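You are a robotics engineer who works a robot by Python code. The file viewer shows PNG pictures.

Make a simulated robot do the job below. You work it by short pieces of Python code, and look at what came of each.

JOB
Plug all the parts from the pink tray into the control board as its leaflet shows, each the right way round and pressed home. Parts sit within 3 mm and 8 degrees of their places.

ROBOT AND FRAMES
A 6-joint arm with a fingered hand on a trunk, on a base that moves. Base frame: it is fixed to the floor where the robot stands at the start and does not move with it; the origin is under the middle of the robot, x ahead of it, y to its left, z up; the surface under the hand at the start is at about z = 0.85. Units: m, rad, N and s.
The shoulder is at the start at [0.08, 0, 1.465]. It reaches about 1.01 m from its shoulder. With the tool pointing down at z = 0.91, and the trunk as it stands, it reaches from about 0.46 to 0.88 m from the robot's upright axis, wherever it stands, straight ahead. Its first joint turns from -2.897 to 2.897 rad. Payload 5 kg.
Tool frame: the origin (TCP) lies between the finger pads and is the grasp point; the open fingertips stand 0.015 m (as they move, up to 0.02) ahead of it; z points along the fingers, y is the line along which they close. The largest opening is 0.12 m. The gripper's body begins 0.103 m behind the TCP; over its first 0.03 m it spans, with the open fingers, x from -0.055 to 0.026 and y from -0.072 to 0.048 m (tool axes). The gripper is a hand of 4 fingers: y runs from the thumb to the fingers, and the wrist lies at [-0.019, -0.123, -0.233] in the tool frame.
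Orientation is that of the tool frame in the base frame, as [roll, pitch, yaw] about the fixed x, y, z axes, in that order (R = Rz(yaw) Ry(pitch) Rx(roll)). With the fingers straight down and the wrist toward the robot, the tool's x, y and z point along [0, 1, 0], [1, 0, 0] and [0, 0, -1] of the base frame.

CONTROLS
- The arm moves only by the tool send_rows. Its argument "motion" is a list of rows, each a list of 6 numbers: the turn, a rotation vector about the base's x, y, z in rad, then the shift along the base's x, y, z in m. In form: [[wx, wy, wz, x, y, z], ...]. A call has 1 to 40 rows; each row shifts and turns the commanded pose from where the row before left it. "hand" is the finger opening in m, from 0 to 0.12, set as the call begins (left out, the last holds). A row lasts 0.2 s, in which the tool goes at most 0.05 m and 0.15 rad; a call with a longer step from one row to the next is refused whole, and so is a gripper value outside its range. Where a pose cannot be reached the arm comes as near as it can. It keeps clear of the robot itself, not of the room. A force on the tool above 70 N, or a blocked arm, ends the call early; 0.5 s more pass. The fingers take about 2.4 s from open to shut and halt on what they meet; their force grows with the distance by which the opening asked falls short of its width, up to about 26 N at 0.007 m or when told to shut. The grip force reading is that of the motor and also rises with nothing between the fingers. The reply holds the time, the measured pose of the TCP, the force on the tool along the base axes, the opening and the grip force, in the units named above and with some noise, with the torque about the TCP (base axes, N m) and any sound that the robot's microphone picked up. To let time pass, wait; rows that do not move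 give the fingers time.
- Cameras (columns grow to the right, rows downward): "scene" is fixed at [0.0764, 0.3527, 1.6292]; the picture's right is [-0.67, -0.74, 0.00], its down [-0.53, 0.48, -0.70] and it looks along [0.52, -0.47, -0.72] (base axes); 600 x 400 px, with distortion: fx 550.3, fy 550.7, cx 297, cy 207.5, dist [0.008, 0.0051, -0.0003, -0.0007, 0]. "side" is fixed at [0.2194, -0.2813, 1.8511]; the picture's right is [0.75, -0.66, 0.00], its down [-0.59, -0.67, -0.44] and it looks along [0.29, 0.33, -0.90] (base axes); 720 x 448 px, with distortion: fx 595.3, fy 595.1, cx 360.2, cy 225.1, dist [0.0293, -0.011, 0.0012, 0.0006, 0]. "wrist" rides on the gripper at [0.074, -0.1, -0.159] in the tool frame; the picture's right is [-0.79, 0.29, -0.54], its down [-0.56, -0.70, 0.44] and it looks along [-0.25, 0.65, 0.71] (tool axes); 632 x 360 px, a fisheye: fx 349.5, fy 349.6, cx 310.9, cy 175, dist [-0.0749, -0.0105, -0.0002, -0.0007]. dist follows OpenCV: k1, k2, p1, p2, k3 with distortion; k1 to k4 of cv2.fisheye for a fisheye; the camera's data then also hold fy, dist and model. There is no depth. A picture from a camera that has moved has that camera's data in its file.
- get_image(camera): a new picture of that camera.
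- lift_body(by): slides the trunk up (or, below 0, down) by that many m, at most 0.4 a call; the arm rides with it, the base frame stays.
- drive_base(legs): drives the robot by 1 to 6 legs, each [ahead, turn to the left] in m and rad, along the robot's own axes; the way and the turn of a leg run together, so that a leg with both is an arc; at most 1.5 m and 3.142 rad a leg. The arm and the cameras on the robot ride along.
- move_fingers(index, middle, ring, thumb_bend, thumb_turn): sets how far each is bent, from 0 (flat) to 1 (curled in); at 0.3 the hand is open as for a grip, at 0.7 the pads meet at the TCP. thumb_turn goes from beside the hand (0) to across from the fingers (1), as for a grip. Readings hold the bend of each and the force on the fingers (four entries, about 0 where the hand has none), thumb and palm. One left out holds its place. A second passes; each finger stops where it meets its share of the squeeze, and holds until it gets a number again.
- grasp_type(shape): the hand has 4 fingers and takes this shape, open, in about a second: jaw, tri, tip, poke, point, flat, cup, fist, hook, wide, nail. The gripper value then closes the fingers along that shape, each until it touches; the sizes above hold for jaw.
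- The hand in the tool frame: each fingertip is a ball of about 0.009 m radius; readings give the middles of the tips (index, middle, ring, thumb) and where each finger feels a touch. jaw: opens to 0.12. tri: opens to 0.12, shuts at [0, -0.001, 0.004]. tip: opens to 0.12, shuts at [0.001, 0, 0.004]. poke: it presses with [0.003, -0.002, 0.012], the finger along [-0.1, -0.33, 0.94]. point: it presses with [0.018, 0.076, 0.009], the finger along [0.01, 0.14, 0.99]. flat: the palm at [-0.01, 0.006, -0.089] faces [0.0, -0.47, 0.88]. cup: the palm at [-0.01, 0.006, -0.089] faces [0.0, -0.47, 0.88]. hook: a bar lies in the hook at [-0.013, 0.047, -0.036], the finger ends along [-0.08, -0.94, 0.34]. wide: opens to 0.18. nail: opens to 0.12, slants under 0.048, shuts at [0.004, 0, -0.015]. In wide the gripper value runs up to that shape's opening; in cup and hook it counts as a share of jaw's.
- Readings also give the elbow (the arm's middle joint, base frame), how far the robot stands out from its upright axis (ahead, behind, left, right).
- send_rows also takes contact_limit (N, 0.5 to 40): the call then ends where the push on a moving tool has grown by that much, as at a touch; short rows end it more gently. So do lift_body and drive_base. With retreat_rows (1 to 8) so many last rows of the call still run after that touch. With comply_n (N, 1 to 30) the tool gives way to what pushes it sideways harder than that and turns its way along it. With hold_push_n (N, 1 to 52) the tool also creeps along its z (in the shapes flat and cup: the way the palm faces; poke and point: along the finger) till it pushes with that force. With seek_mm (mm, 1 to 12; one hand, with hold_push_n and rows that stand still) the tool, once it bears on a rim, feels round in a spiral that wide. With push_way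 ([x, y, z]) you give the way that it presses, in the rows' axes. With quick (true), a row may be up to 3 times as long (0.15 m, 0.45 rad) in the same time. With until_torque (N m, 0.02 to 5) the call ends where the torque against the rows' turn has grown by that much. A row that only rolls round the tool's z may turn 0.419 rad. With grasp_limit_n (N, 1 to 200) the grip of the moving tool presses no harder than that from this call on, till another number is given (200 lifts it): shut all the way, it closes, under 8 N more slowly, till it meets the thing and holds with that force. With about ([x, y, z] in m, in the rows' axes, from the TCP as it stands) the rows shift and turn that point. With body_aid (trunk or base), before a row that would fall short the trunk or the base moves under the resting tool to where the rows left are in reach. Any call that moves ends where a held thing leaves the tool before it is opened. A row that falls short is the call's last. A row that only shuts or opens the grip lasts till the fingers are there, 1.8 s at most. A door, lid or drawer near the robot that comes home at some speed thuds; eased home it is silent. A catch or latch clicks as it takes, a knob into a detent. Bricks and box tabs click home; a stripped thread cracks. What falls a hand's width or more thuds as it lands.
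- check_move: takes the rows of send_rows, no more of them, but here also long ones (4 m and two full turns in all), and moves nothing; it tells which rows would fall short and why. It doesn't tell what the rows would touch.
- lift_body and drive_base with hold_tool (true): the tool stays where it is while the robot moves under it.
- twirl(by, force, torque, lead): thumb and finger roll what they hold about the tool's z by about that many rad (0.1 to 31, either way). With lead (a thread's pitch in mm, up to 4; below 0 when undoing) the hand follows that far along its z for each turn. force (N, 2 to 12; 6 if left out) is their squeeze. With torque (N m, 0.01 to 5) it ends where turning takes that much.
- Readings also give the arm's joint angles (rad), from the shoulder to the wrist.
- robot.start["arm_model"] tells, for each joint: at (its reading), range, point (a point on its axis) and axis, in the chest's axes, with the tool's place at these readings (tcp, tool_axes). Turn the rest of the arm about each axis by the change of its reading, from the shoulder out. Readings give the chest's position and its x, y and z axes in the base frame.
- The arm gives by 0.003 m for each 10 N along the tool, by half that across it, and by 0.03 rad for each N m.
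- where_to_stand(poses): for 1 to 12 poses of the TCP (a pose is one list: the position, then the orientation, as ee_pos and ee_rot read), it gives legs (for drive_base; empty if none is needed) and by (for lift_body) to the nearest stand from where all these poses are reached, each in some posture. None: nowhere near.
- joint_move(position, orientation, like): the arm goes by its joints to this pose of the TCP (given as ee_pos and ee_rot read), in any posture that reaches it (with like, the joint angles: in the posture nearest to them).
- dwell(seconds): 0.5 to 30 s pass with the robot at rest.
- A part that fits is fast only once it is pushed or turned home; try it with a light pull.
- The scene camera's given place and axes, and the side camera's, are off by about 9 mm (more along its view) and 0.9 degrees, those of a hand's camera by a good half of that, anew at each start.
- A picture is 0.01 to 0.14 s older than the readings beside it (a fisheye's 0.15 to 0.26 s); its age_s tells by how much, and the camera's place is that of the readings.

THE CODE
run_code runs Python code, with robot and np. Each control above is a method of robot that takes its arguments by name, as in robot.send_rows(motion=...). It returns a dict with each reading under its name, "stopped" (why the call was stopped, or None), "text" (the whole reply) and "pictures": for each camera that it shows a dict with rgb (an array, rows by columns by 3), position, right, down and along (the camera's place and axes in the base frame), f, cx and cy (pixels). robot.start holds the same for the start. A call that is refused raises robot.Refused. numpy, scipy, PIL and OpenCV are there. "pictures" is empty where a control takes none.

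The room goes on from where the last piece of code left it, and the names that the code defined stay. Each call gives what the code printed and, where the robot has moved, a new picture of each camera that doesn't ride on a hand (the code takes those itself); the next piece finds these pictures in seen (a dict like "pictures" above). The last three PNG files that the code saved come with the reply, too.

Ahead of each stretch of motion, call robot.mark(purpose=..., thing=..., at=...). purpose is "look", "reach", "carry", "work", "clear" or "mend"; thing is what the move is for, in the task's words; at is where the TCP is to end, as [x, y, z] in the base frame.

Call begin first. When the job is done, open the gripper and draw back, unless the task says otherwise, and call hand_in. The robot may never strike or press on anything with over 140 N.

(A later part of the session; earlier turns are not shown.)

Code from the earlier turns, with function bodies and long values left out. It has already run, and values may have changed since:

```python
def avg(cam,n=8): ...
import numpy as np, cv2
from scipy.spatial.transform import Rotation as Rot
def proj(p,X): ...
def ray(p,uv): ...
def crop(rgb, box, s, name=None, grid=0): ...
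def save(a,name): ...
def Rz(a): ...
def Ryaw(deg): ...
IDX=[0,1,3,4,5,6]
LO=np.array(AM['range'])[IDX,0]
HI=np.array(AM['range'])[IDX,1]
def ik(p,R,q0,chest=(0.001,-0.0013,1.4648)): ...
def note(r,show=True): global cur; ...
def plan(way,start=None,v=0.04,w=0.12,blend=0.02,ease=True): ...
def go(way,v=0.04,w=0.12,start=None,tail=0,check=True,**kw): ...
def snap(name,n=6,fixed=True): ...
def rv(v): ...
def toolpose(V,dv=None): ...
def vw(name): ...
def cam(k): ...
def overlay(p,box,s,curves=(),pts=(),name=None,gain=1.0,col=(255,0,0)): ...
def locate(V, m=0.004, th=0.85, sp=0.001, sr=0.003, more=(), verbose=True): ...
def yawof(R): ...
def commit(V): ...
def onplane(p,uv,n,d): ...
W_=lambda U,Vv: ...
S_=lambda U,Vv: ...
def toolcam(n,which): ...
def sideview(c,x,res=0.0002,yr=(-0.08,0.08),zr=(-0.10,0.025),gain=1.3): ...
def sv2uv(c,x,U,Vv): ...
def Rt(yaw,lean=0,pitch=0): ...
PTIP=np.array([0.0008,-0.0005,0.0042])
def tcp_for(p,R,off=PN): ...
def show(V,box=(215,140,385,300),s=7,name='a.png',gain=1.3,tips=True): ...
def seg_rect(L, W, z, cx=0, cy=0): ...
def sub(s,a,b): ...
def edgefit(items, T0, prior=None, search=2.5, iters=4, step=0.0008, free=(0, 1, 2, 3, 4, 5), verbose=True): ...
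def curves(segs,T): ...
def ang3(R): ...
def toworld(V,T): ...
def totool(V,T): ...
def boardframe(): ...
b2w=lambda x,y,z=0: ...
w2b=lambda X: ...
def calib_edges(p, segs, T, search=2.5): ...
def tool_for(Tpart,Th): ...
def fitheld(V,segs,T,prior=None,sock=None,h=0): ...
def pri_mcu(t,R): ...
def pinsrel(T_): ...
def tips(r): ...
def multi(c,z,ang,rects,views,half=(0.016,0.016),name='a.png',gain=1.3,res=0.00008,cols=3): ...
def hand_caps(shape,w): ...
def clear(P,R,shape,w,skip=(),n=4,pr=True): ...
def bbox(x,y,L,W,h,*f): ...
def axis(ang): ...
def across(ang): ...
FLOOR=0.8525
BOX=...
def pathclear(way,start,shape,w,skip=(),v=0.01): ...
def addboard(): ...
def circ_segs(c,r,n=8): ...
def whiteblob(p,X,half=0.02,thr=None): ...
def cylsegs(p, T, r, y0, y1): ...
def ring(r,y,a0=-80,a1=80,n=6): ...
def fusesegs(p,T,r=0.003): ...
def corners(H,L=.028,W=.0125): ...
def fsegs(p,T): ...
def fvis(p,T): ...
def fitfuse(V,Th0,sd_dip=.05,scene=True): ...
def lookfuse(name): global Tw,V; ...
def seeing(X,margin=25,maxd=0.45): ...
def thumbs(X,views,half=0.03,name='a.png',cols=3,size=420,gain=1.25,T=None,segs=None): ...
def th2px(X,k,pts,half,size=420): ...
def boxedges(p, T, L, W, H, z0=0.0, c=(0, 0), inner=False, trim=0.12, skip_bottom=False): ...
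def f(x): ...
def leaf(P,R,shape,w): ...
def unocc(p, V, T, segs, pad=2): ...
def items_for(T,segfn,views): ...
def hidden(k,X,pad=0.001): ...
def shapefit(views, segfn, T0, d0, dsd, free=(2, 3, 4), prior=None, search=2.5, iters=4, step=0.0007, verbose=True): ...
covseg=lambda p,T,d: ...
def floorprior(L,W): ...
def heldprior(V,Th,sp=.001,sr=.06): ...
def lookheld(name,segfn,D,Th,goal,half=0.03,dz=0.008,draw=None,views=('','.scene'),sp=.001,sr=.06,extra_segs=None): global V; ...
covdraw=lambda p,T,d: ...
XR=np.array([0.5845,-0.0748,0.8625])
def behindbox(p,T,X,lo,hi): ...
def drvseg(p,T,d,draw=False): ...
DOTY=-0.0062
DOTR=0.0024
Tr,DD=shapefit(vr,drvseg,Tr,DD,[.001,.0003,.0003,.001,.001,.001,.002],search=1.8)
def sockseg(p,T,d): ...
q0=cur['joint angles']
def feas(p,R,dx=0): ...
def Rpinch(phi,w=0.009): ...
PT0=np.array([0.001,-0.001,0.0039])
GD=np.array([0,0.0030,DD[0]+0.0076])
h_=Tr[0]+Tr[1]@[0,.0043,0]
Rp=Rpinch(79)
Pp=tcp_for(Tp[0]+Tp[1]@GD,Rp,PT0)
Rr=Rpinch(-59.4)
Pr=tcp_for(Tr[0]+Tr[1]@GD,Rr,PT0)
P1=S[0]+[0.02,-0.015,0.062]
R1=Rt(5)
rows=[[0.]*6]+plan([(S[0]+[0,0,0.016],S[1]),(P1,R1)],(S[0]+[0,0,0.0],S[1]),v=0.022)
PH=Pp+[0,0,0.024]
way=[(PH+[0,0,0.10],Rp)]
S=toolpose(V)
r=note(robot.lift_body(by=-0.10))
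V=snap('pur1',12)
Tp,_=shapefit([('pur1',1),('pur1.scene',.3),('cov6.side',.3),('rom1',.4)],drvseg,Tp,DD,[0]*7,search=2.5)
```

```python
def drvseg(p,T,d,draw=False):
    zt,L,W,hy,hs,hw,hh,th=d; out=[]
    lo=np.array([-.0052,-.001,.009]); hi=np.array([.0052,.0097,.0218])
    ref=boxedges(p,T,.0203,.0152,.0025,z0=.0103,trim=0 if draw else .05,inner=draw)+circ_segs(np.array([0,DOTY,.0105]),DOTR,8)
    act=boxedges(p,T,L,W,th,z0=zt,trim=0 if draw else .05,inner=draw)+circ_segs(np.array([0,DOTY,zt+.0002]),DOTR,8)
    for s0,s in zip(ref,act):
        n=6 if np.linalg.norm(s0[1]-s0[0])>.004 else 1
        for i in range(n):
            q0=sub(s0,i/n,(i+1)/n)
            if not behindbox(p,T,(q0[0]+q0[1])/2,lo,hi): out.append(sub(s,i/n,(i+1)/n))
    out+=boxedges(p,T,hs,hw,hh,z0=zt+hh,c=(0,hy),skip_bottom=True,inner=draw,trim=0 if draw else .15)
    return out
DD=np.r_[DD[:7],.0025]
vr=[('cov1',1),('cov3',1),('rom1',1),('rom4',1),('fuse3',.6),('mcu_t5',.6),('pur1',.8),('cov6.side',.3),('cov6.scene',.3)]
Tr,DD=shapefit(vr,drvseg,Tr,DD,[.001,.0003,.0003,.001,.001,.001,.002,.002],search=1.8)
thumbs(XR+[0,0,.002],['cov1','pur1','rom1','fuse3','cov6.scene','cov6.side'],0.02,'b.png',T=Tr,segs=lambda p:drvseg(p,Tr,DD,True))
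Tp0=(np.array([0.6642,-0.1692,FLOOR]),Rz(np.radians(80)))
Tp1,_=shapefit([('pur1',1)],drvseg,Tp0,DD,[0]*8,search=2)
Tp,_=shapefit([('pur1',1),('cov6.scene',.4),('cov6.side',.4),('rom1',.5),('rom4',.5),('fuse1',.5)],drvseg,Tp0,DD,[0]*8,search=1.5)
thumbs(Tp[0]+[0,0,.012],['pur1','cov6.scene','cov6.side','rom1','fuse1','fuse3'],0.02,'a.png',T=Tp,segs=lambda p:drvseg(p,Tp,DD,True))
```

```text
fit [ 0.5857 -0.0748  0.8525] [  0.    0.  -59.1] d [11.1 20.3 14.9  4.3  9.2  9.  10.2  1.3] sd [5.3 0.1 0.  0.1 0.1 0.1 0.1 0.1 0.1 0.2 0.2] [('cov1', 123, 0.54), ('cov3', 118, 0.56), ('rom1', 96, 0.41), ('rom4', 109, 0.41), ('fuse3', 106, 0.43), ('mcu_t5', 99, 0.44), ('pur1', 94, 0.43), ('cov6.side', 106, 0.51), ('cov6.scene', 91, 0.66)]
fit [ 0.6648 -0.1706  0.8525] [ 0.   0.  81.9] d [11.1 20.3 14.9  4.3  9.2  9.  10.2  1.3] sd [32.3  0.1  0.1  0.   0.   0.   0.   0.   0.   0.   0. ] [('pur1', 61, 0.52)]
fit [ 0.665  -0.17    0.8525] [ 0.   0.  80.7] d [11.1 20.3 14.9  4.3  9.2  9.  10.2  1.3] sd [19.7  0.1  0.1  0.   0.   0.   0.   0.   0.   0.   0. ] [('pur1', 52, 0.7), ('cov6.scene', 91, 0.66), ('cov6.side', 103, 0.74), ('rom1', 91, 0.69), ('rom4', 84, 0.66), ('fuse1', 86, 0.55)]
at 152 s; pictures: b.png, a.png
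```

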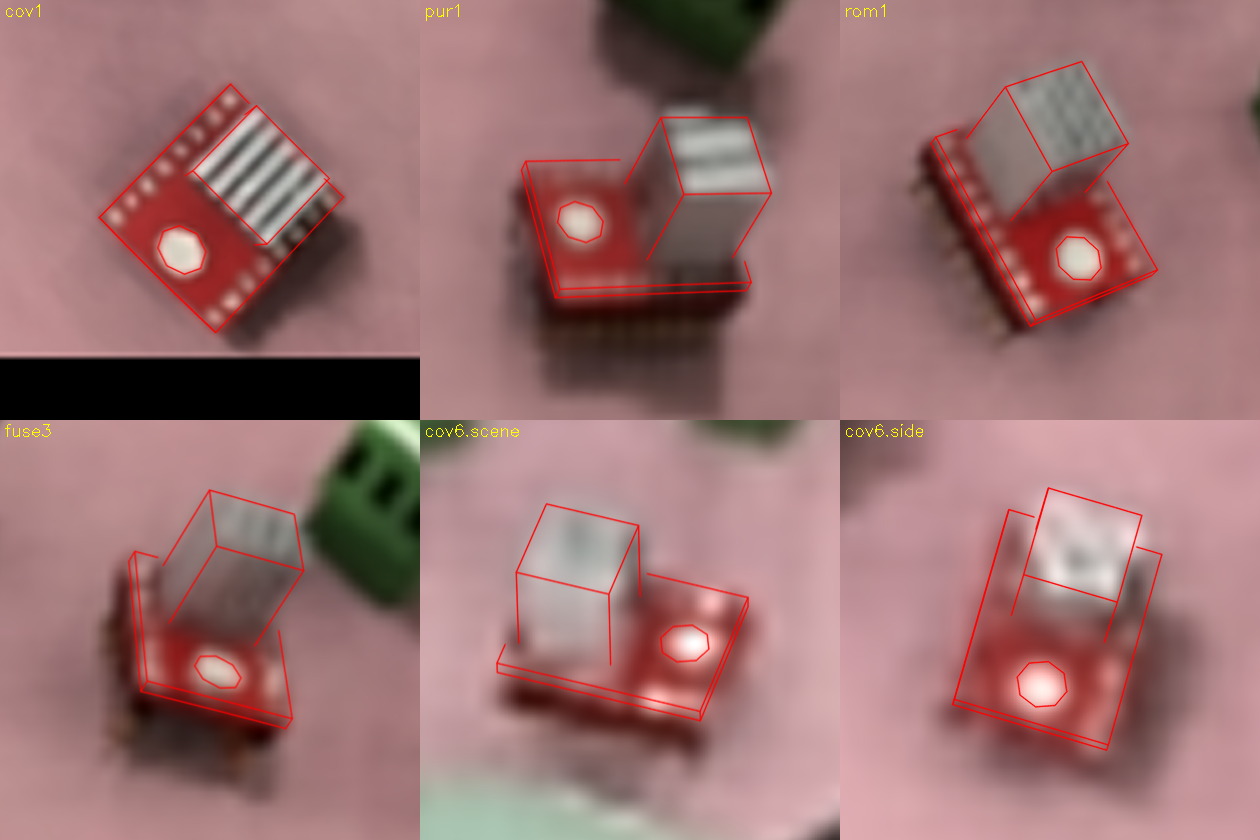

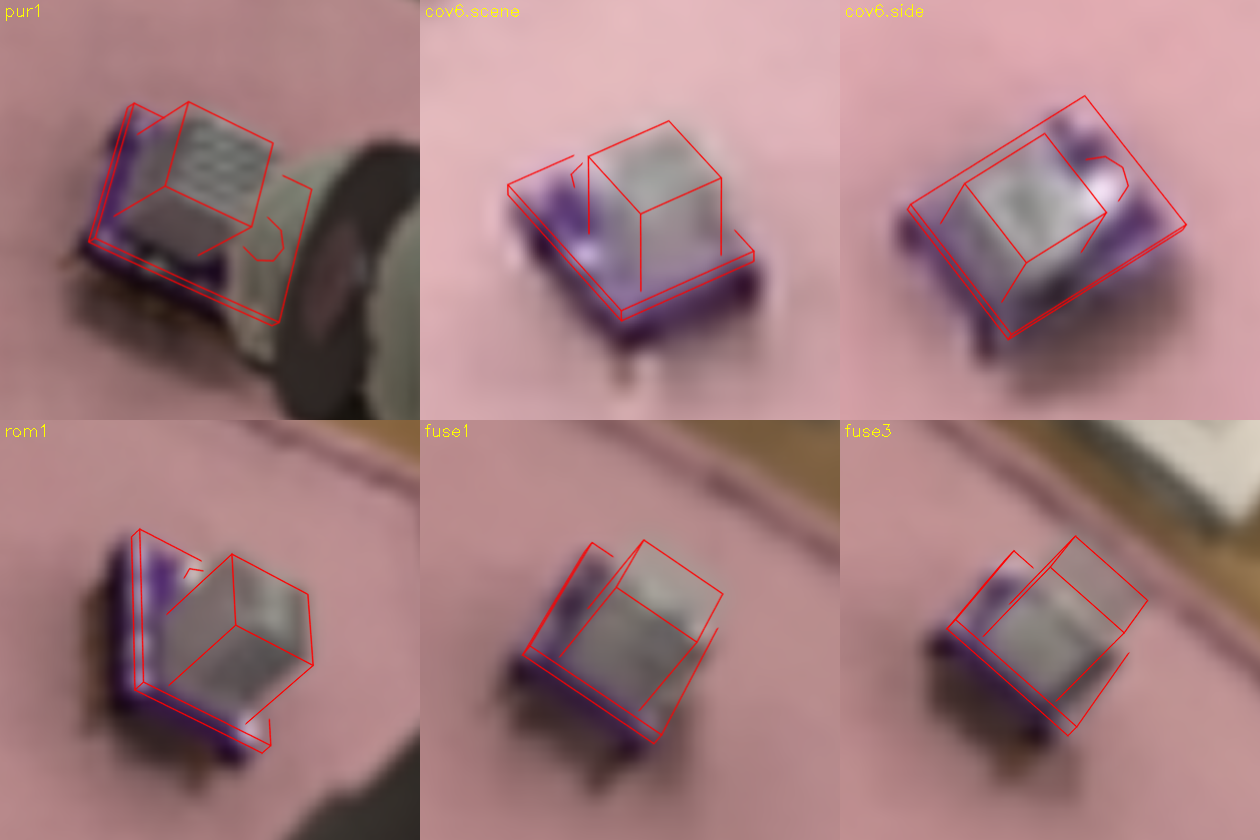

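```python
src='''
def Bx(L,W,z0,z1,cy=0.,cx=0.,tag=''):
    lo=np.array([cx-W/2,cy-L/2,z0]); hi=np.array([cx+W/2,cy+L/2,z1]); F=[]
    for ax in range(3):
        a,b=[i for i in range(3) if i!=ax]
        for s in(0,1):
            Q=np.tile(lo,(4,1)); Q[:,ax]=(lo,hi)[s][ax]; Q[[1,2],a]=hi[a]; Q[[2,3],b]=hi[b]; n=np.zeros(3); n[ax]=2*s-1
            F.append((tag+'xyz'[ax]+'-+'[s],Q,n))
    return F
def Dsc(c,r,tag,n=16):
    a=np.linspace(0,2*np.pi,n,endpoint=False); return [(tag,np.asarray(c)+r*np.c_[np.cos(a),np.sin(a),0*a],np.array([0,0,1.]))]
def Rct(L,W,z,cy=0.,cx=0.,tag='r'): return [(tag,Bx(L,W,z,z,cy,cx)[5][1],np.array([0,0,1.]))]
def Cyl(r,z0,z1,tag='c',n=24,c=(0,0),r1=None):
    a=np.linspace(0,2*np.pi,n+1); r1=r if r1 is None else r1; E=np.c_[np.cos(a),np.sin(a),0*a]; c=np.array([c[0],c[1],0]); F=[]
    for i in range(n): F.append((tag+'s%d'%(i//2),np.array([c+r*E[i]+[0,0,z0],c+r*E[i+1]+[0,0,z0],c+r1*E[i+1]+[0,0,z1],c+r1*E[i]+[0,0,z1]]),(E[i]+E[i+1])/2))
    return F+Dsc(c+[0,0,z1],r1,tag+'top',n)
SS=6
def cover_maps(p,T,faces,box,tags,sig):
    x0,y0,w,h=box; lab=np.zeros((h*SS,w*SS),np.uint8); o=T[1].T@(np.asarray(p['position'])-T[0])
    fs=[f for f in faces if (o-f[1][0])@f[2]>0]
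    U=proj(p,np.concatenate([f[1] for f in fs])@T[1].T+T[0]); U=np.round(((U-[x0,y0]+.5)*SS-.5)*16).astype(np.int32); i=0
    for tag,Q,n in fs:
        cv2.fillConvexPoly(lab,U[i:i+len(Q)],tags[tag],cv2.LINE_8,4); i+=len(Q)
    return [cv2.GaussianBlur(cv2.resize((lab==j).astype(np.float32),(w,h),interpolation=cv2.INTER_AREA),(0,0),sig) for j in range(max(tags.values())+1)]
def handmask(k,box,T,zc=0.01,pad=0.0008):
    p=cam(k); x0,y0,w,h=box; Y,X=np.mgrid[y0:y0+h,x0:x0+w]; d=ray(p,np.c_[X.ravel(),Y.ravel()]); o=np.asarray(p['position'])
    return hidden(k,o+d*(np.linalg.norm(T[0]+T[1]@[0,0,zc]-o)+0.02),pad).reshape(h,w)
def synfit(views,model,T0,d0,dsd,free=(2,3,4),prior=None,name=None,sig=0.62,grid=5,margin=3,verbose=True,zc=0.01,iters=8,size=300):
    t,R=np.array(T0[0],float),T0[1].copy(); d0=np.array(d0,float); dsd=np.array(dsd,float); fd=np.where(dsd>0)[0]; free=list(free); nf=len(free)
    f0=model(d0); tags={}
    for f in f0: tags.setdefault(f[0],len(tags)+1)
    allQ=np.concatenate([f[1] for f in f0]); cen=(allQ.max(0)+allQ.min(0))/2; G=[]
    for k,wt in views:
        p=cam(k); U=proj(p,allQ@R.T+t); H,W=p['f32'].shape[:2]; lo=np.clip(np.floor(U.min(0))-margin-2,0,[W-2,H-2]).astype(int); hi=np.clip(np.ceil(U.max(0))+margin+3,0,[W,H]).astype(int)
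        box=(lo[0],lo[1],hi[0]-lo[0],hi[1]-lo[1]); C=cover_maps(p,(t,R),f0,box,tags,sig); m=cv2.dilate((C[0]<.5).astype(np.uint8),cv2.getStructuringElement(cv2.MORPH_ELLIPSE,(2*margin+1,)*2))>0
        m&=~handmask(k,box,(t,R),zc); 
        if m.sum()<20: continue
        I=p['f32'][lo[1]:hi[1],lo[0]:hi[0]]; Y,X=np.nonzero(m); g=grid*(1 if p['model']=='fisheye' else .8)
        B=np.stack([np.clip(1-np.abs(X-a)/g,0,1)*np.clip(1-np.abs(Y-b)/g,0,1) for a in np.arange(0,box[2]+g,g) for b in np.arange(0,box[3]+g,g)],1); B=B[:,(B*C[0][m][:,None]).sum(0)>.05]
        G.append(dict(k=k,p=p,wt=wt,box=box,m=m,I=I,y=I[m],B=B,bg=np.median(I[m&(C[0]>.9)],0) if (m&(C[0]>.9)).any() else I[m].mean(0),w=np.ones(m.sum())))
    def mk(x):
        y=np.zeros(6); y[free]=x[:nf]; d=d0.copy(); d[fd]+=x[nf:]; Rn=rv(y[:3])@R
        return (t+y[3:]+((R-Rn)@cen if 0 in free else 0),Rn),d
    def res(x,keep=False):
        T,d=mk(x); f=model(d); out=[]
        for g in G:
            C=cover_maps(g['p'],T,f,g['box'],tags,sig); m=g['m']; A=np.c_[g['B']*C[0][m][:,None],np.stack([c[m] for c in C[1:]],1)]; y=g['y']-g['bg']; Aw=A*g['w'][:,None]
            c=np.linalg.solve(Aw.T@Aw+np.eye(A.shape[1])*.01,Aw.T@(y*g['w'][:,None])); e=A@c-y; out.append((e*g['w'][:,None]).ravel()*g['wt']/14)
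            if keep: g['e']=e; g['syn']=A@c+g['bg']
        return np.r_[np.concatenate(out),(d-d0)[fd]/dsd[fd],prior(T[0],T[1],d) if prior else []]
    x=np.zeros(nf+len(fd)); h=np.r_[[0.02 if i<3 else 0.0002 for i in free],[0.0003]*len(fd)]
    for it in range(iters):
        res(x,True)
        for g in G: g['w']=1/np.sqrt(1+(np.linalg.norm(g['e'],axis=1)/30)**2)
        r0=res(x); J=np.stack([(res(x+np.eye(len(x))[i]*h[i])-res(x-np.eye(len(x))[i]*h[i]))/2 for i in range(len(x))],1)
        Hh=J.T@J+np.eye(len(x))*1e-3; st=-np.linalg.solve(Hh,J.T@r0); st=st/max(1,np.abs(st).max()/4)
        c=[(np.sum(res(x+a*st*h)**2),a) for a in(.5,1,2)]; cb,a=min(c)
        if cb>=r0@r0: break
        x=x+a*st*h
        if np.abs(a*st).max()<.08: break
    res(x,True); T,d=mk(x); sd=np.sqrt(np.diag(np.linalg.inv(Hh)))*h
    if verbose: print('syn',np.round(T[0],4),ang3(T[1]),'d',np.round(d*1000,1) if len(fd) else '','sd',np.round(sd*1000,1),[(g['k'],round(float(np.sqrt((g['e']**2).mean())),1)) for g in G])
    if name:
        cols=[]
        for g in G:
            S=g['I']*.35; S[g['m']]=g['syn']; n=max(g['box'][2:]); z=lambda a: cv2.resize(cv2.copyMakeBorder(a,0,n-a.shape[0],0,n-a.shape[1],cv2.BORDER_CONSTANT),(size,size),interpolation=cv2.INTER_CUBIC)*1.25
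            cols.append(np.vstack([z(g['I']),z(S)]))
        n=max(1,1320//size)
        while len(cols)>n and len(cols)%n: cols.append(cols[0]*0)
        save(np.vstack([np.hstack(cols[i:i+n]) for i in range(0,len(cols),n)]),name)
    return T,d
def drvmodel(d):
    zt,L,W,hy,hs,hw,hh,th,dy,dr,dz=d
    F=Bx(.0195,.0133,0,zt-th,tag='pin')[:2]+Bx(L,W,zt-th,zt,tag='b')
    F+=Rct(.0195,.0016,zt,0,.00635,'padF')+Rct(.0195,.0016,zt,0,-.00635,'padN')+Dsc([0,dy,zt+dz],dr,'dot')
    return F+Bx(hs,hw,zt,zt+hh,hy,tag='h')
'''
open('lib10.py','w').write(src); exec(src)
import time; t0=time.time()
DD=np.array([.0103,.0203,.0152,.0043,.009,.009,.011,.004,-.0062,.0024,0.0005])
Tr,DD=synfit([('cov1',1),('cov3',1),('rom1',1),('rom4',1),('fuse3',1),('mcu_t5',1),('pur1',1),('cov6.scene',.6)],drvmodel,Tr,DD,[.001]*11,name='a.png'); print(time.time()-t0)
```

```text
syn [ 0.5859 -0.0748  0.8525] [  0.    0.  -59.1] d [ 9.7 19.6 14.8  3.9  8.9  9.  11.5  4.4 -6.6  2.4  1.7] sd [1.1 0.  0.  0.  0.1 0.  0.  0.  0.  0.1 0.1 0.  0.  0. ] [('cov1', 16.9), ('cov3', 13.5), ('rom1', 8.6), ('rom4', 8.0), ('fuse3', 8.4), ('mcu_t5', 8.3), ('pur1', 9.7), ('cov6.scene', 12.9)]
5.946176290512085
at 152 s; pictures: a.png
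```

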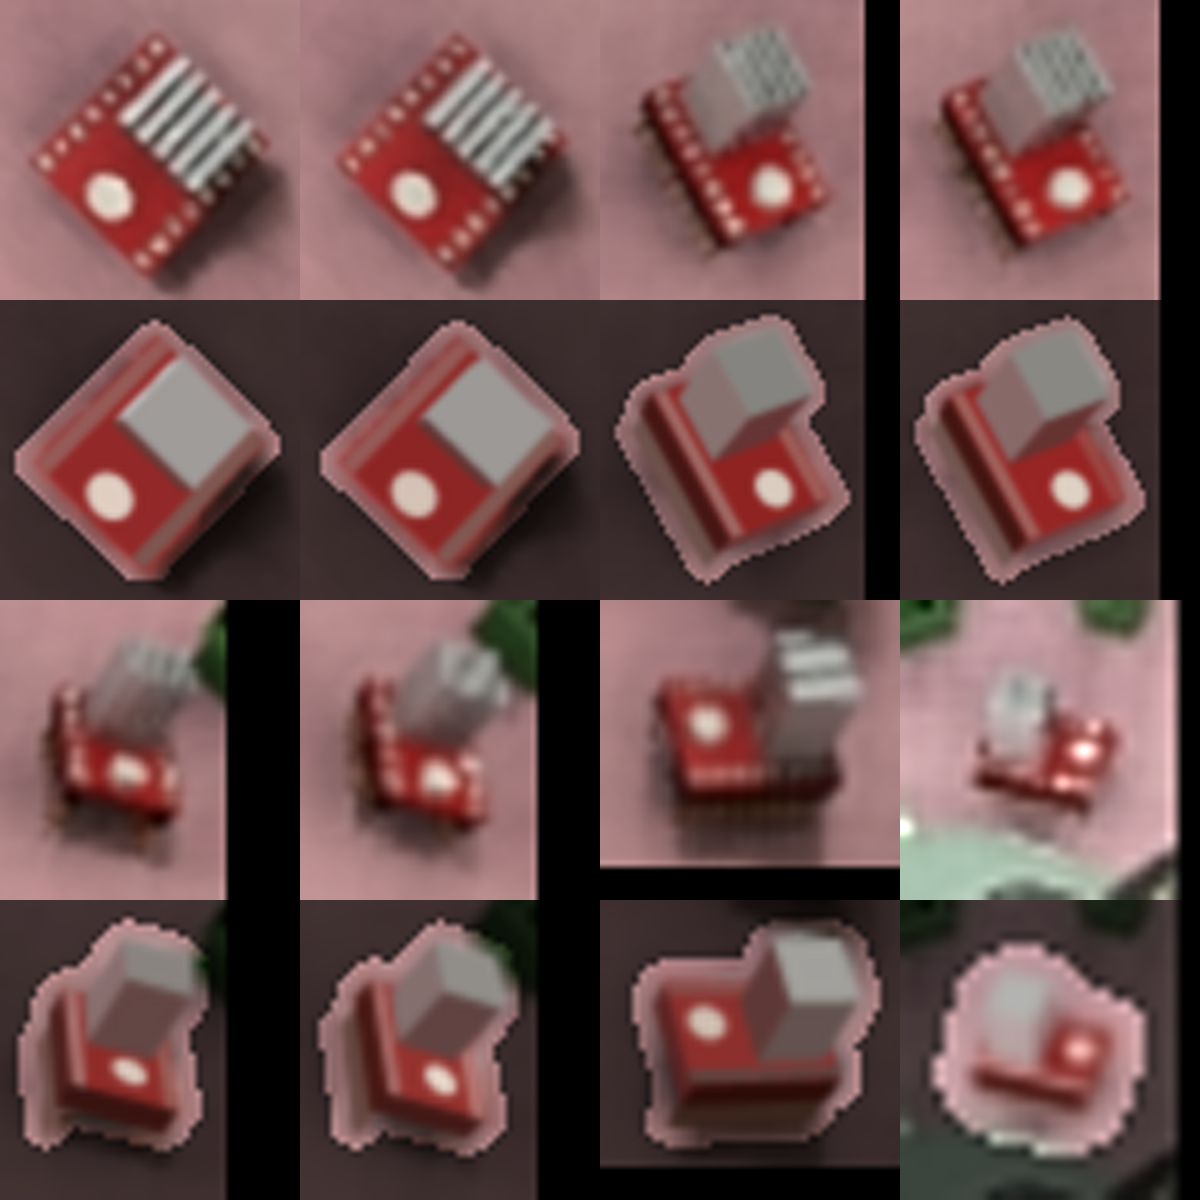

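```python
Z11=[0]*11
Tp0=(np.array([0.6645,-0.1695,FLOOR]),Rz(np.radians(80)))
Tp1,_=synfit([('pur1',1)],drvmodel,Tp0,DD,Z11)
Tp,_=synfit([('pur1',1),('rom1',1),('rom4',1),('fuse1',1),('fuse3',1),('cov6.scene',.6),('cov6.side',.6),('pur1.scene',.6)],drvmodel,Tp0,DD,Z11,name='a.png')
```

```text
syn [ 0.6652 -0.1705  0.8525] [ 0.   0.  80.7] d  sd [6.9 0.1 0.1] [('pur1', 7.8)]
syn [ 0.6651 -0.1697  0.8525] [ 0.   0.  79.5] d  sd [2.5 0.  0. ] [('pur1', 9.2), ('rom1', 6.1), ('rom4', 6.7), ('fuse1', 5.4), ('fuse3', 6.8), ('cov6.scene', 10.6), ('cov6.side', 11.0), ('pur1.scene', 9.5)]
at 152 s; pictures: a.png
```

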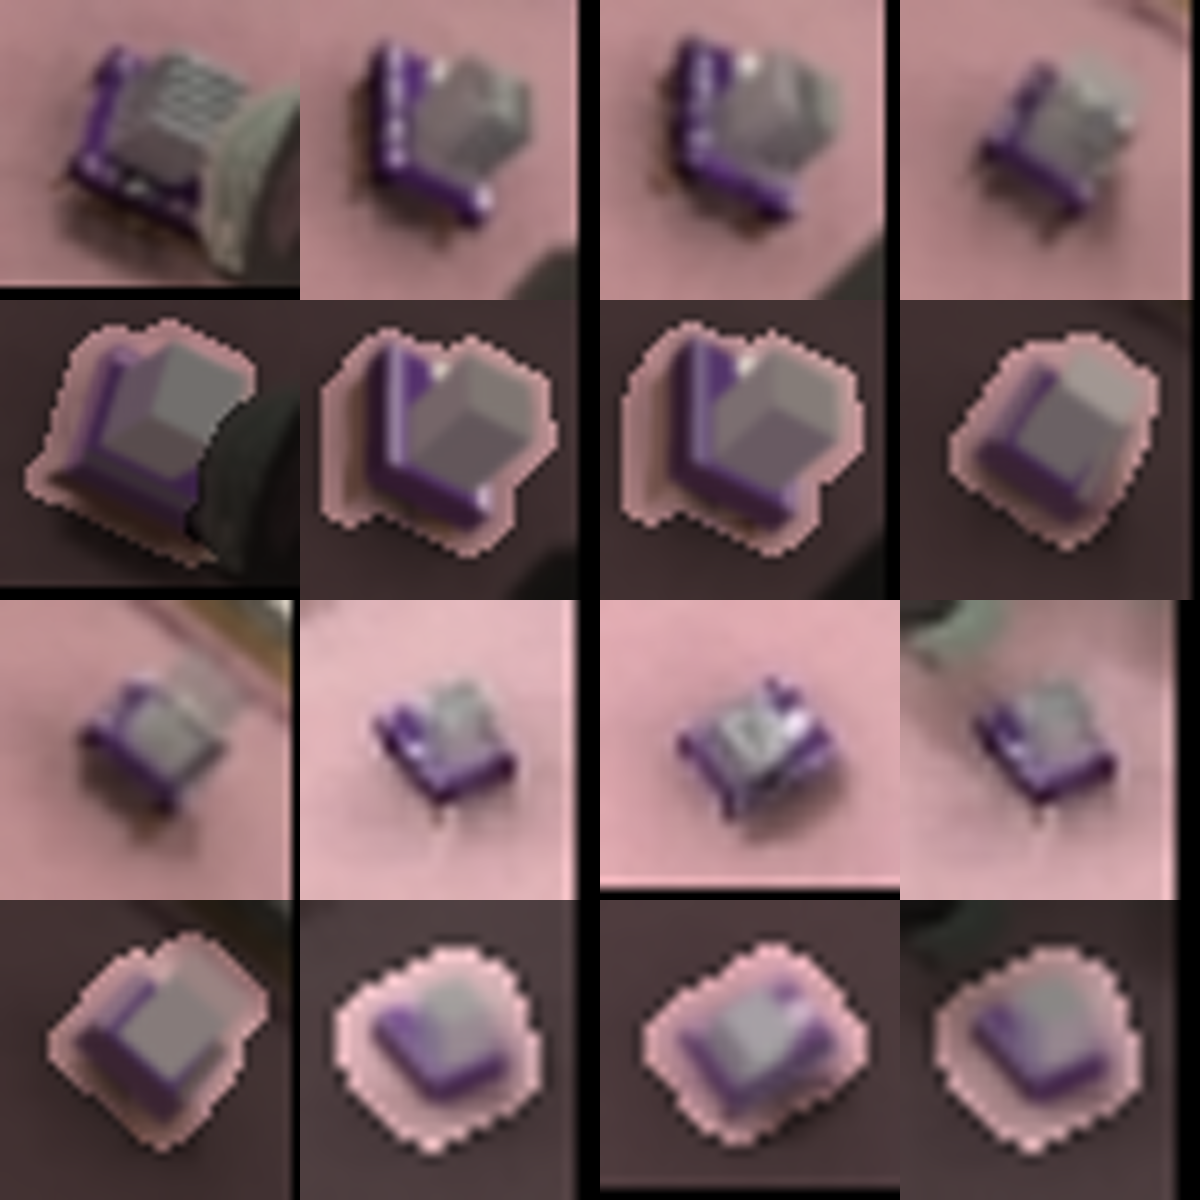

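```python
GD=np.array([0,0.0028,0.0176]); Tp=(np.array([0.6651,-0.1701,FLOOR]),Rz(np.radians(79.8)))
Rp=Rpinch(79.8); Pp=tcp_for(Tp[0]+Tp[1]@GD,Rp,PT0); S=toolpose(V)
r=go([(Pp+[0,0,0.014],Rp),(Pp,Rp)],v=0.01,start=S,tail=3); tips(r)
V=snap('pur2',12); locate(V); print('aim',Pp)
def gripcheck(V,model,T,D,G,name='a.png',views=('',)):
    T1,_=synfit([(V['name']+s,1 if not s else .5) for s in views],model,T,D,[0]*len(D),name=name,size=450)
    P,R=toolpose(V); g=R.T@(T1[0]+T1[1]@G-P); print('grip point in tool',np.round(g*1000,1),'rel yaw %.1f'%(np.degrees(np.arctan2(T1[1][1,0],T1[1][0,0]))-yawof(R))); return T1
T1=gripcheck(V,drvmodel,Tp,DD,GD); show(V,(255,180,375,300),7,'b.png')
```

```text
t 154.2 stop None pos [0.6637, -0.169, 0.8749] rot [3.081, -0.005, 2.894] F [0.0, 0.6, -0.9] M [0.0, -0.01, 0.04] open 0.0194 grip 0.1 ff [0.0, 0.1, 0.0, 0.0, 0.1, 0.0]
   tips [0.0021, 0.0169, 0.0046] [-0.0002, -0.0192, 0.0026] touch None mean [0.1, -0.22, 0.1] heard None
pur2 marks 1 / 1 rms 0.06 pos [ 0.6633 -0.1684  0.8744] yaw 75.84 | vis-ee [-0.4  0.6 -0.5] [-0.1 -0.   0.8] | vis-cam [-0.   0.   0.4 -1.3  0.  -0. ]
aim [ 0.6635 -0.1691  0.8741]
syn [ 0.6654 -0.17    0.8525] [ 0.   0.  79.7] d  sd [7.1 0.  0.1] [('pur2', 6.1)]
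grip point in tool [ 0.4 -1.5  4.2] rel yaw 3.9
at 154 s; pictures: scene, side, a.png, b.png
```

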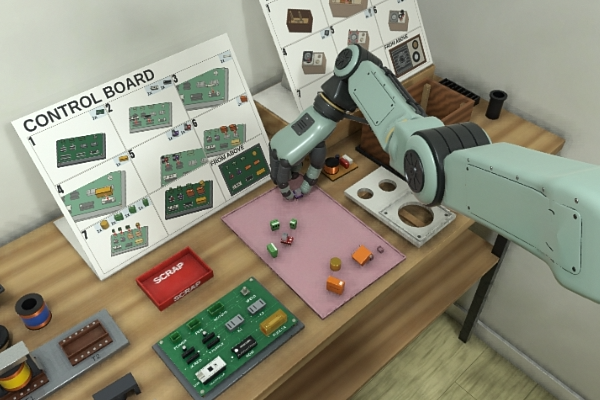

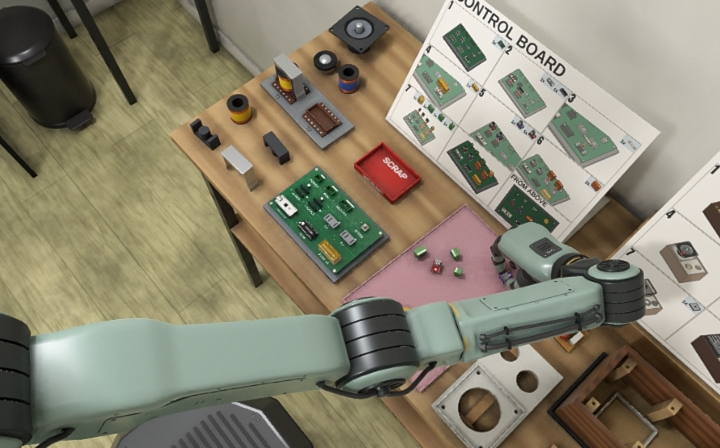

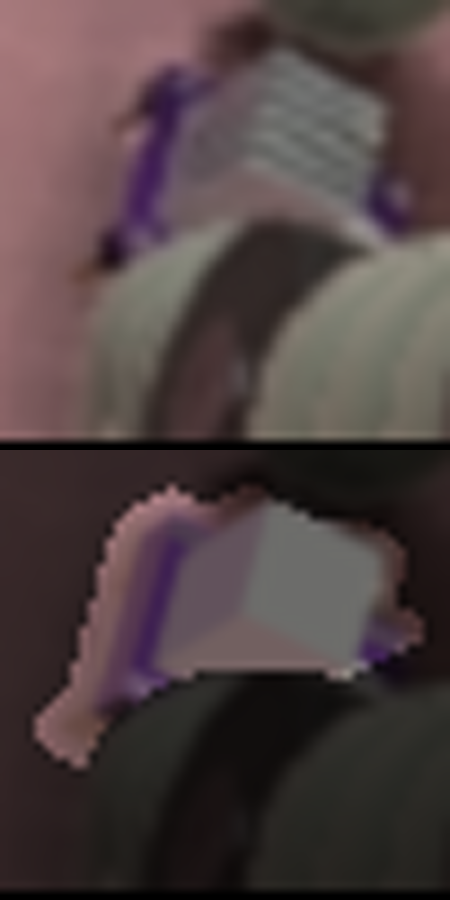

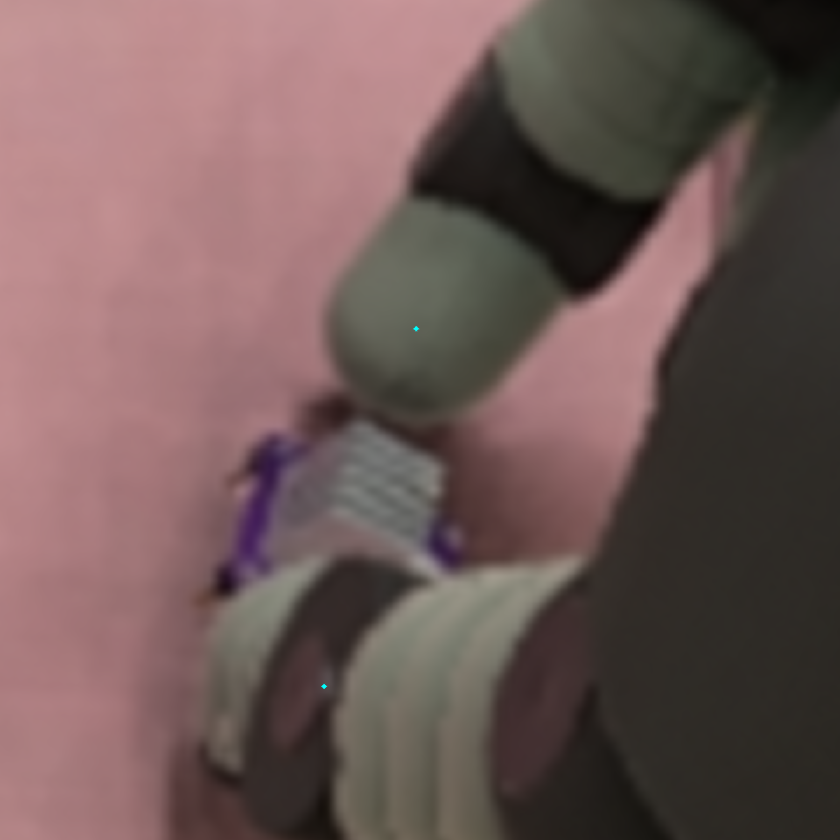

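```python
r=note(robot.send_rows(motion=[[0.]*6]*3,hand=0.0,grasp_limit_n=5)); tips(r)
V=snap('pur3',12); locate(V)
T2,_=synfit([('pur3',1)],drvmodel,T1,DD,Z11)
def standprior(T0,sr=.05,sp=.002): return lambda t,R,d: np.r_[(t[2]-T0[0][2])/.0002,(t-T0[0])[:2]/sp,Rot.from_matrix(R@T0[1].T).as_rotvec()/sr]
T3,_=synfit([('pur3',1),('pur3.scene',.5)],drvmodel,T2,DD,Z11,free=range(6),prior=standprior(T2),name='a.png',size=450)
for T in (T2,T3): Tn=totool(V,T); print(np.round(Tn[0]*1000,1),ang3(Tn[1]), np.round((Tn[0]+Tn[1]@GD)*1000,1))
show(V,(255,180,375,300),7,'b.png')
```

```text
t 155.9 stop None pos [0.6636, -0.169, 0.8748] rot [3.081, -0.005, 2.894] F [-0.5, -0.1, 0.1] M [0.01, 0.0, -0.03] open 0.0087 grip 4.5 ff [3.5, 0.0, 0.1, 0.0, 3.8, 0.0]
   tips [0.0024, 0.0122, 0.0043] [-0.0006, -0.0124, 0.0021] touch [[0.0019, 0.0048, 0.0055], None, None, [0.001, -0.0047, 0.0036]] mean [0.13, 0.07, -0.04] heard None
pur3 marks 1 / 1 rms 0.06 pos [ 0.6633 -0.1684  0.8743] yaw 75.84 | vis-ee [-0.3  0.6 -0.5] [-0.2  0.   0.8] | vis-cam [-0.1 -0.   0.5 -1.3 -0.  -0.1]
syn [ 0.6658 -0.1689  0.8525] [ 0.   0.  75.5] d  sd [16.   0.1  0.2] [('pur3', 7.2)]
syn [ 0.6673 -0.1682  0.8526] [-5.7 -1.3 73.3] d  sd [26.7 21.2 15.3  0.1  0.2  0.2] [('pur3', 7.1), ('pur3.scene', 6.9)]
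[-2.7 -1.2 21.8] [179.7  -3.5  90.3] [ 0.2 -0.1  4.2]
[-4.  -0.2 21.7] [173.9  -2.1  92.6] [0.6 0.7 4.5]
at 156 s; pictures: scene, side, a.png, b.png
```

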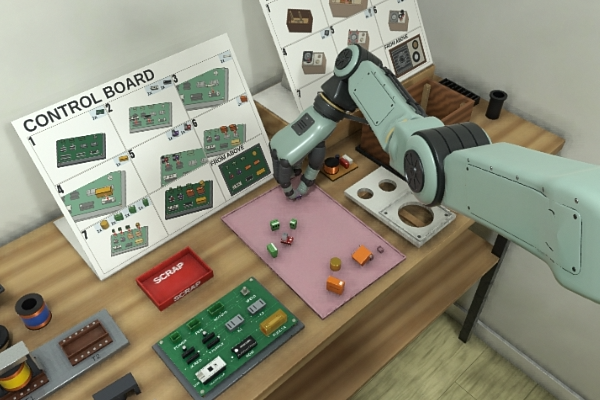

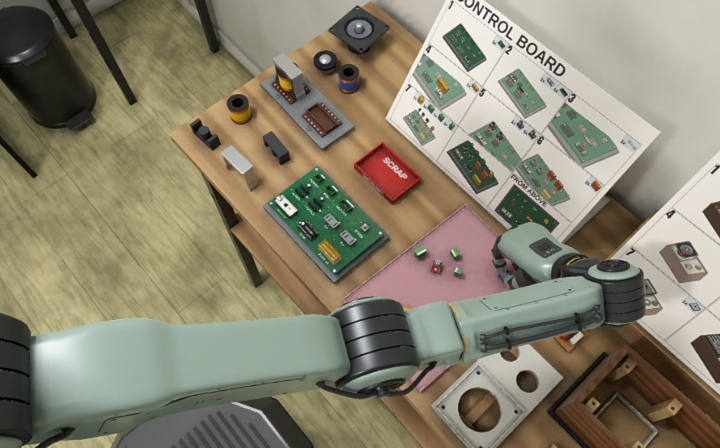

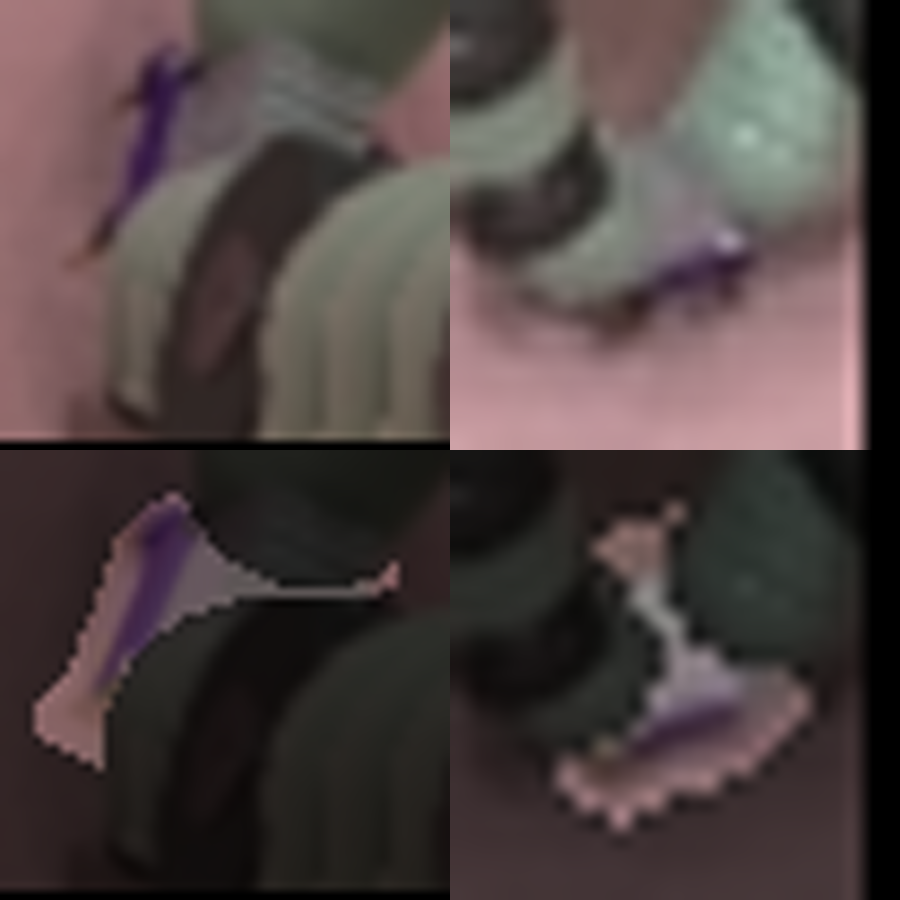

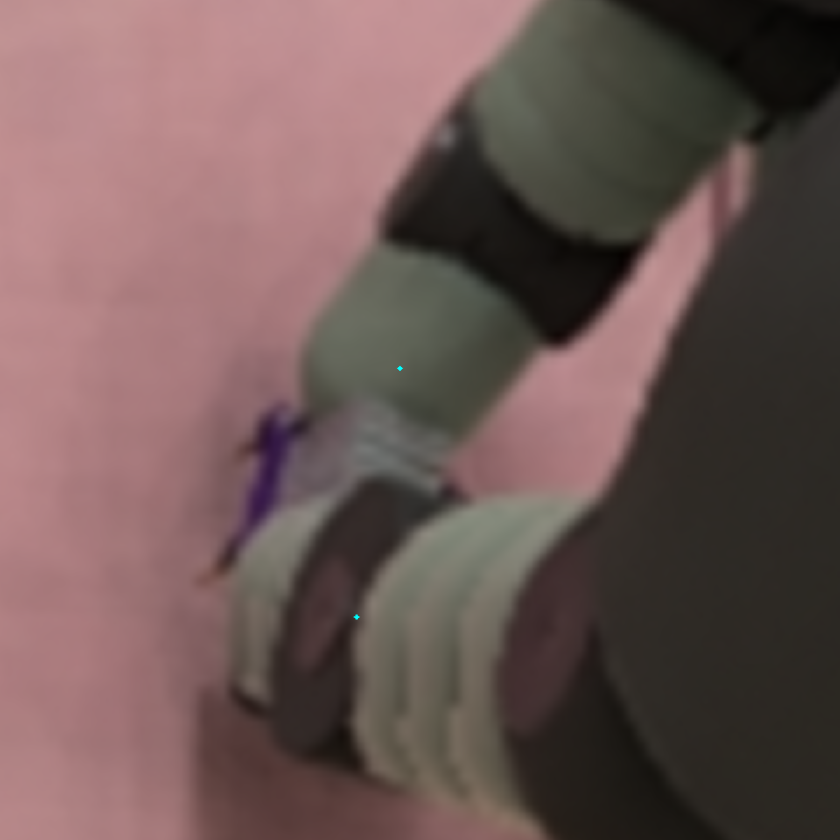

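```python
src='''
from scipy.ndimage import distance_transform_edt
def handmask(k,box,T,faces,pad=0.0005):
    p=cam(k); x0,y0,w,h=box; Y,X=np.mgrid[y0:y0+h,x0:x0+w]; d=ray(p,np.c_[X.ravel(),Y.ravel()]); o=np.asarray(p['position']); op=T[1].T@(o-T[0])
    fs=[f for f in faces if (op-f[1][0])@f[2]>0]; lab=np.zeros((h,w),np.int32)
    for i,(tag,Q,n) in enumerate(fs): cv2.fillConvexPoly(lab,np.round((proj(p,Q@T[1].T+T[0])-[x0,y0])*16).astype(np.int32),i+1,cv2.LINE_8,4)
    dp=d@T[1]; D=np.zeros(h*w); L=lab.ravel()
    for i,(tag,Q,n) in enumerate(fs):
        m=L==i+1; dd=np.linalg.norm(Q-op,axis=1); D[m]=np.clip(((Q[0]-op)@n)/(dp[m]@n-1e-9),dd.min(),dd.max())
    idx=distance_transform_edt(lab==0,return_distances=False,return_indices=True); D=D.reshape(h,w)[tuple(idx)].ravel()
    return hidden(k,o+d*(D-0.002)[:,None],pad).reshape(h,w)
'''
s10=open('lib10.py').read().replace("handmask(k,box,(t,R),zc)","handmask(k,box,(t,R),f0)")+src
open('lib10.py','w').write(s10); exec(s10)
def drvmodel(d):
    zt,L,W,hy,hs,hw,hh,th,dy,dr,dz,py=d; F=[]
    for sx in(1,-1):
        for j in range(8): F+=[('pin%d%s'%(sx,f[0][0]),)+f[1:] for f in Bx(.0007,.0007,0,zt-th,py+(j-3.5)*.00254,sx*.00635)[:4]]
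    F+=Bx(L,W,zt-th,zt,tag='b')
    for sx in(1,-1):
        for j in range(8): F+=Dsc([sx*.00635,py+(j-3.5)*.00254,zt],.0008,'pad%d'%sx,8)
    F+=Dsc([0,dy,zt+dz],dr,'dot')+Bx(hs,hw,zt,zt+hh,hy,tag='h')
    for j in range(4): F+=Rct(hs,.0009,zt+hh,hy,(j-1.5)*.00195,'fin')
    return F
DD=np.r_[DD[:11],0.]
Tr,DD=synfit([('cov1',1),('cov3',1),('rom1',1),('rom4',1),('fuse3',1),('mcu_t5',1),('pur1',1),('cov6.scene',.6)],drvmodel,Tr,DD,[.001]*11+[0],name='b.png'); Z12=[0]*12
T1,_=synfit([('pur2',1)],drvmodel,T1,DD,Z12)
T2,_=synfit([('pur3',1)],drvmodel,T2,DD,Z12)
T3,_=synfit([('pur3',1),('pur3.scene',.5)],drvmodel,T2,DD,Z12,free=range(6),prior=standprior(T2,.04),name='a.png',size=450)
for T in (T1,T2,T3): Tn=totool(V,T); print(np.round(Tn[0]*1000,1),ang3(Tn[1]), np.round((Tn[0]+Tn[1]@GD)*1000,1), ang3(Rz(-np.radians(79.8))@T[1]))
```

```text
syn [ 0.5859 -0.0747  0.8525] [  0.   0. -59.] d [ 9.7 19.5 14.6  3.8  9.   9.  11.6  4.2 -6.7  2.3  1.8  0. ] sd [0.7 0.  0.  0.  0.1 0.  0.  0.  0.  0.  0.1 0.  0.  0. ] [('cov1', 9.6), ('cov3', 8.9), ('rom1', 8.7), ('rom4', 8.1), ('fuse3', 8.4), ('mcu_t5', 8.5), ('pur1', 10.0), ('cov6.scene', 12.8)]
syn [ 0.6655 -0.1701  0.8525] [ 0.   0.  78.7] d  sd [6.3 0.  0.1] [('pur2', 6.7)]
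syn [ 0.6663 -0.1695  0.8525] [ 0.   0.  71.7] d  sd [11.2  0.1  0.1] [('pur3', 8.2)]
syn [ 0.6658 -0.1694  0.8525] [ 3.4 -1.4 71.4] d  sd [17.  15.3 12.   0.1  0.2  0.2] [('pur3', 8.0), ('pur3.scene', 7.7)]
[-2.6 -2.4 21.7] [179.9  -3.5  87.2] [ 0.2 -1.5  4.1] [ 0.   0.  -1.1]
[-3.3 -1.6 21.7] [179.5  -3.4  94.2] [-0.4 -0.4  4.2] [ 0.   0.  -8.1]
[-2.8 -1.7 21.7] [-177.2   -2.1   94.5] [-0.9 -0.9  4. ] [ 3.4 -1.4 -8.4]
at 156 s; pictures: b.png, a.png
```

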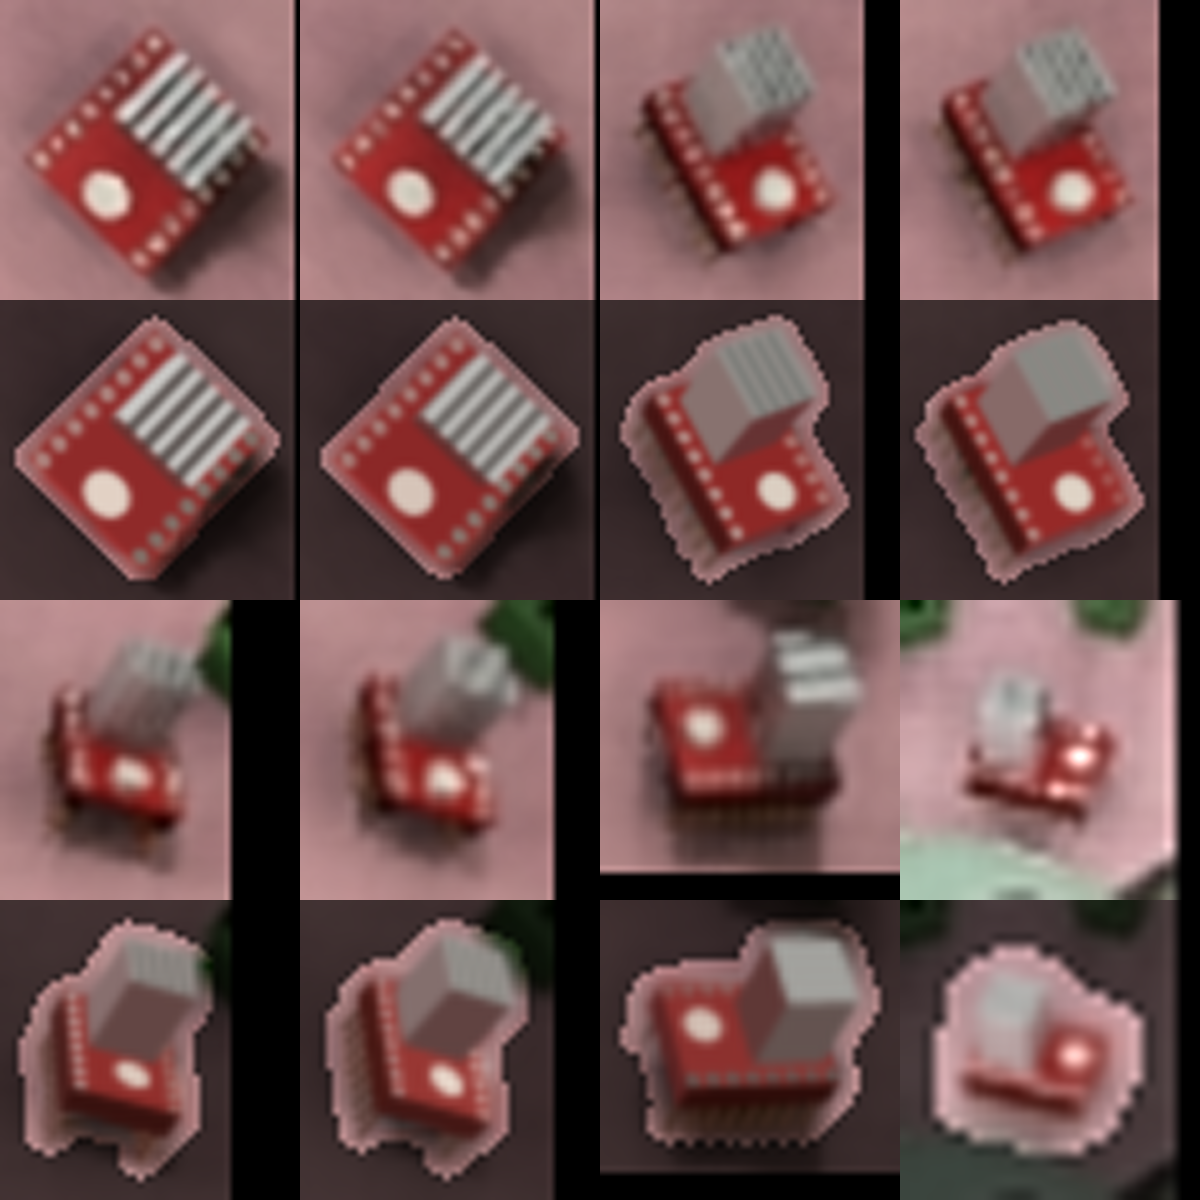

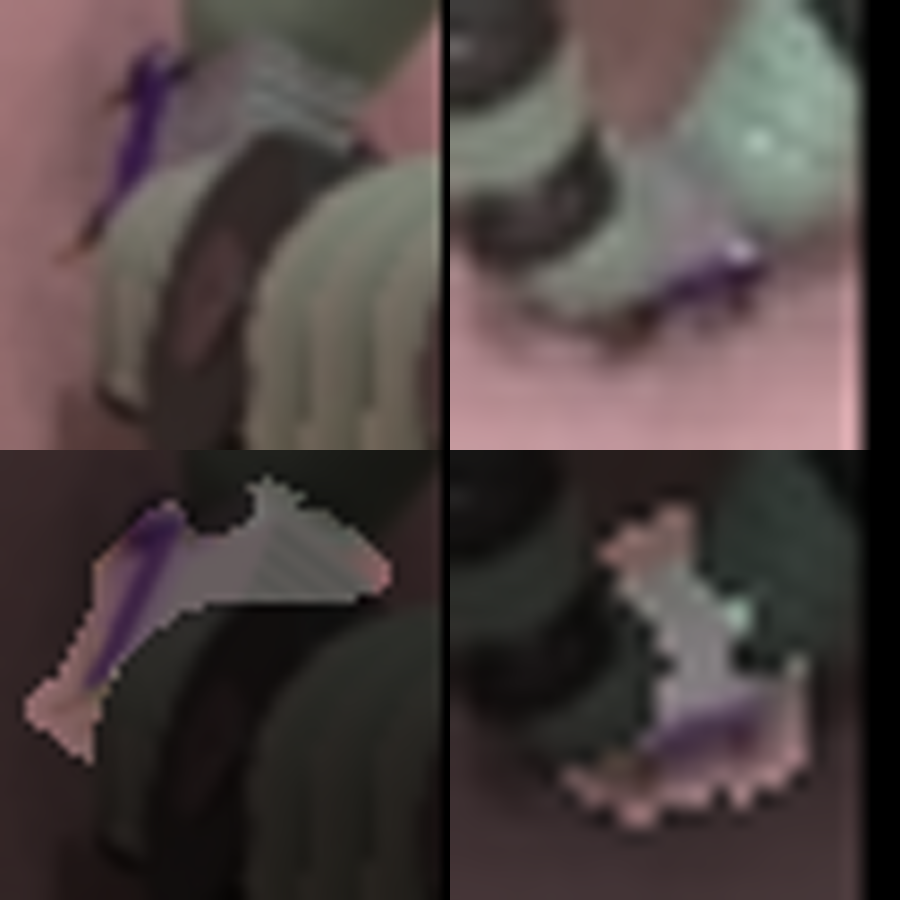

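```python
def drvlines(d):
    zt,L,W,hy,hs,hw,hh,th,dy,dr,dz,py=d; A=np.array; s=seg_rect(hs,hw,zt+hh,0,hy)
    s+=[(A([x,hy+hs/2,zt+hh]),A([x,hy-hs/2,zt+hh])) for x in (np.arange(4)-1.5)*.00195]
    s+=[(A([x,.00889,0]),A([x,.00889,zt-th])) for x in(.00635,-.00635)]+[seg_rect(.020,.015,zt)[3],seg_rect(.020,.015,zt-th)[3]]+[(A([x,hy+hs/2,zt]),A([x,hy+hs/2,zt+hh])) for x in(hw/2,-hw/2)]
    return s
V['wrist']=avg('wrist',24)
BXW=(278,230,326,272)
def pair(names,Ts,lines,box=BXW,s=13,name='a.png',gain=1.7):
    ims=[np.vstack([crop(cam(k)['f32']*gain,box,s),np.asarray(overlay(cam(k),box,s,curves(lines,T),gain=gain))]) for k,T in zip(names,Ts)]; save(np.hstack(ims),name)
T1=(np.array([0.6654,-0.1700,FLOOR]),Rz(np.radians(79.5))); T2=(T1[0]+0.0012*across(79.5),T1[1])
pair(['pur2','pur3'],[T1,T2],drvlines(DD))
```

```text
at 156 s; pictures: a.png
```

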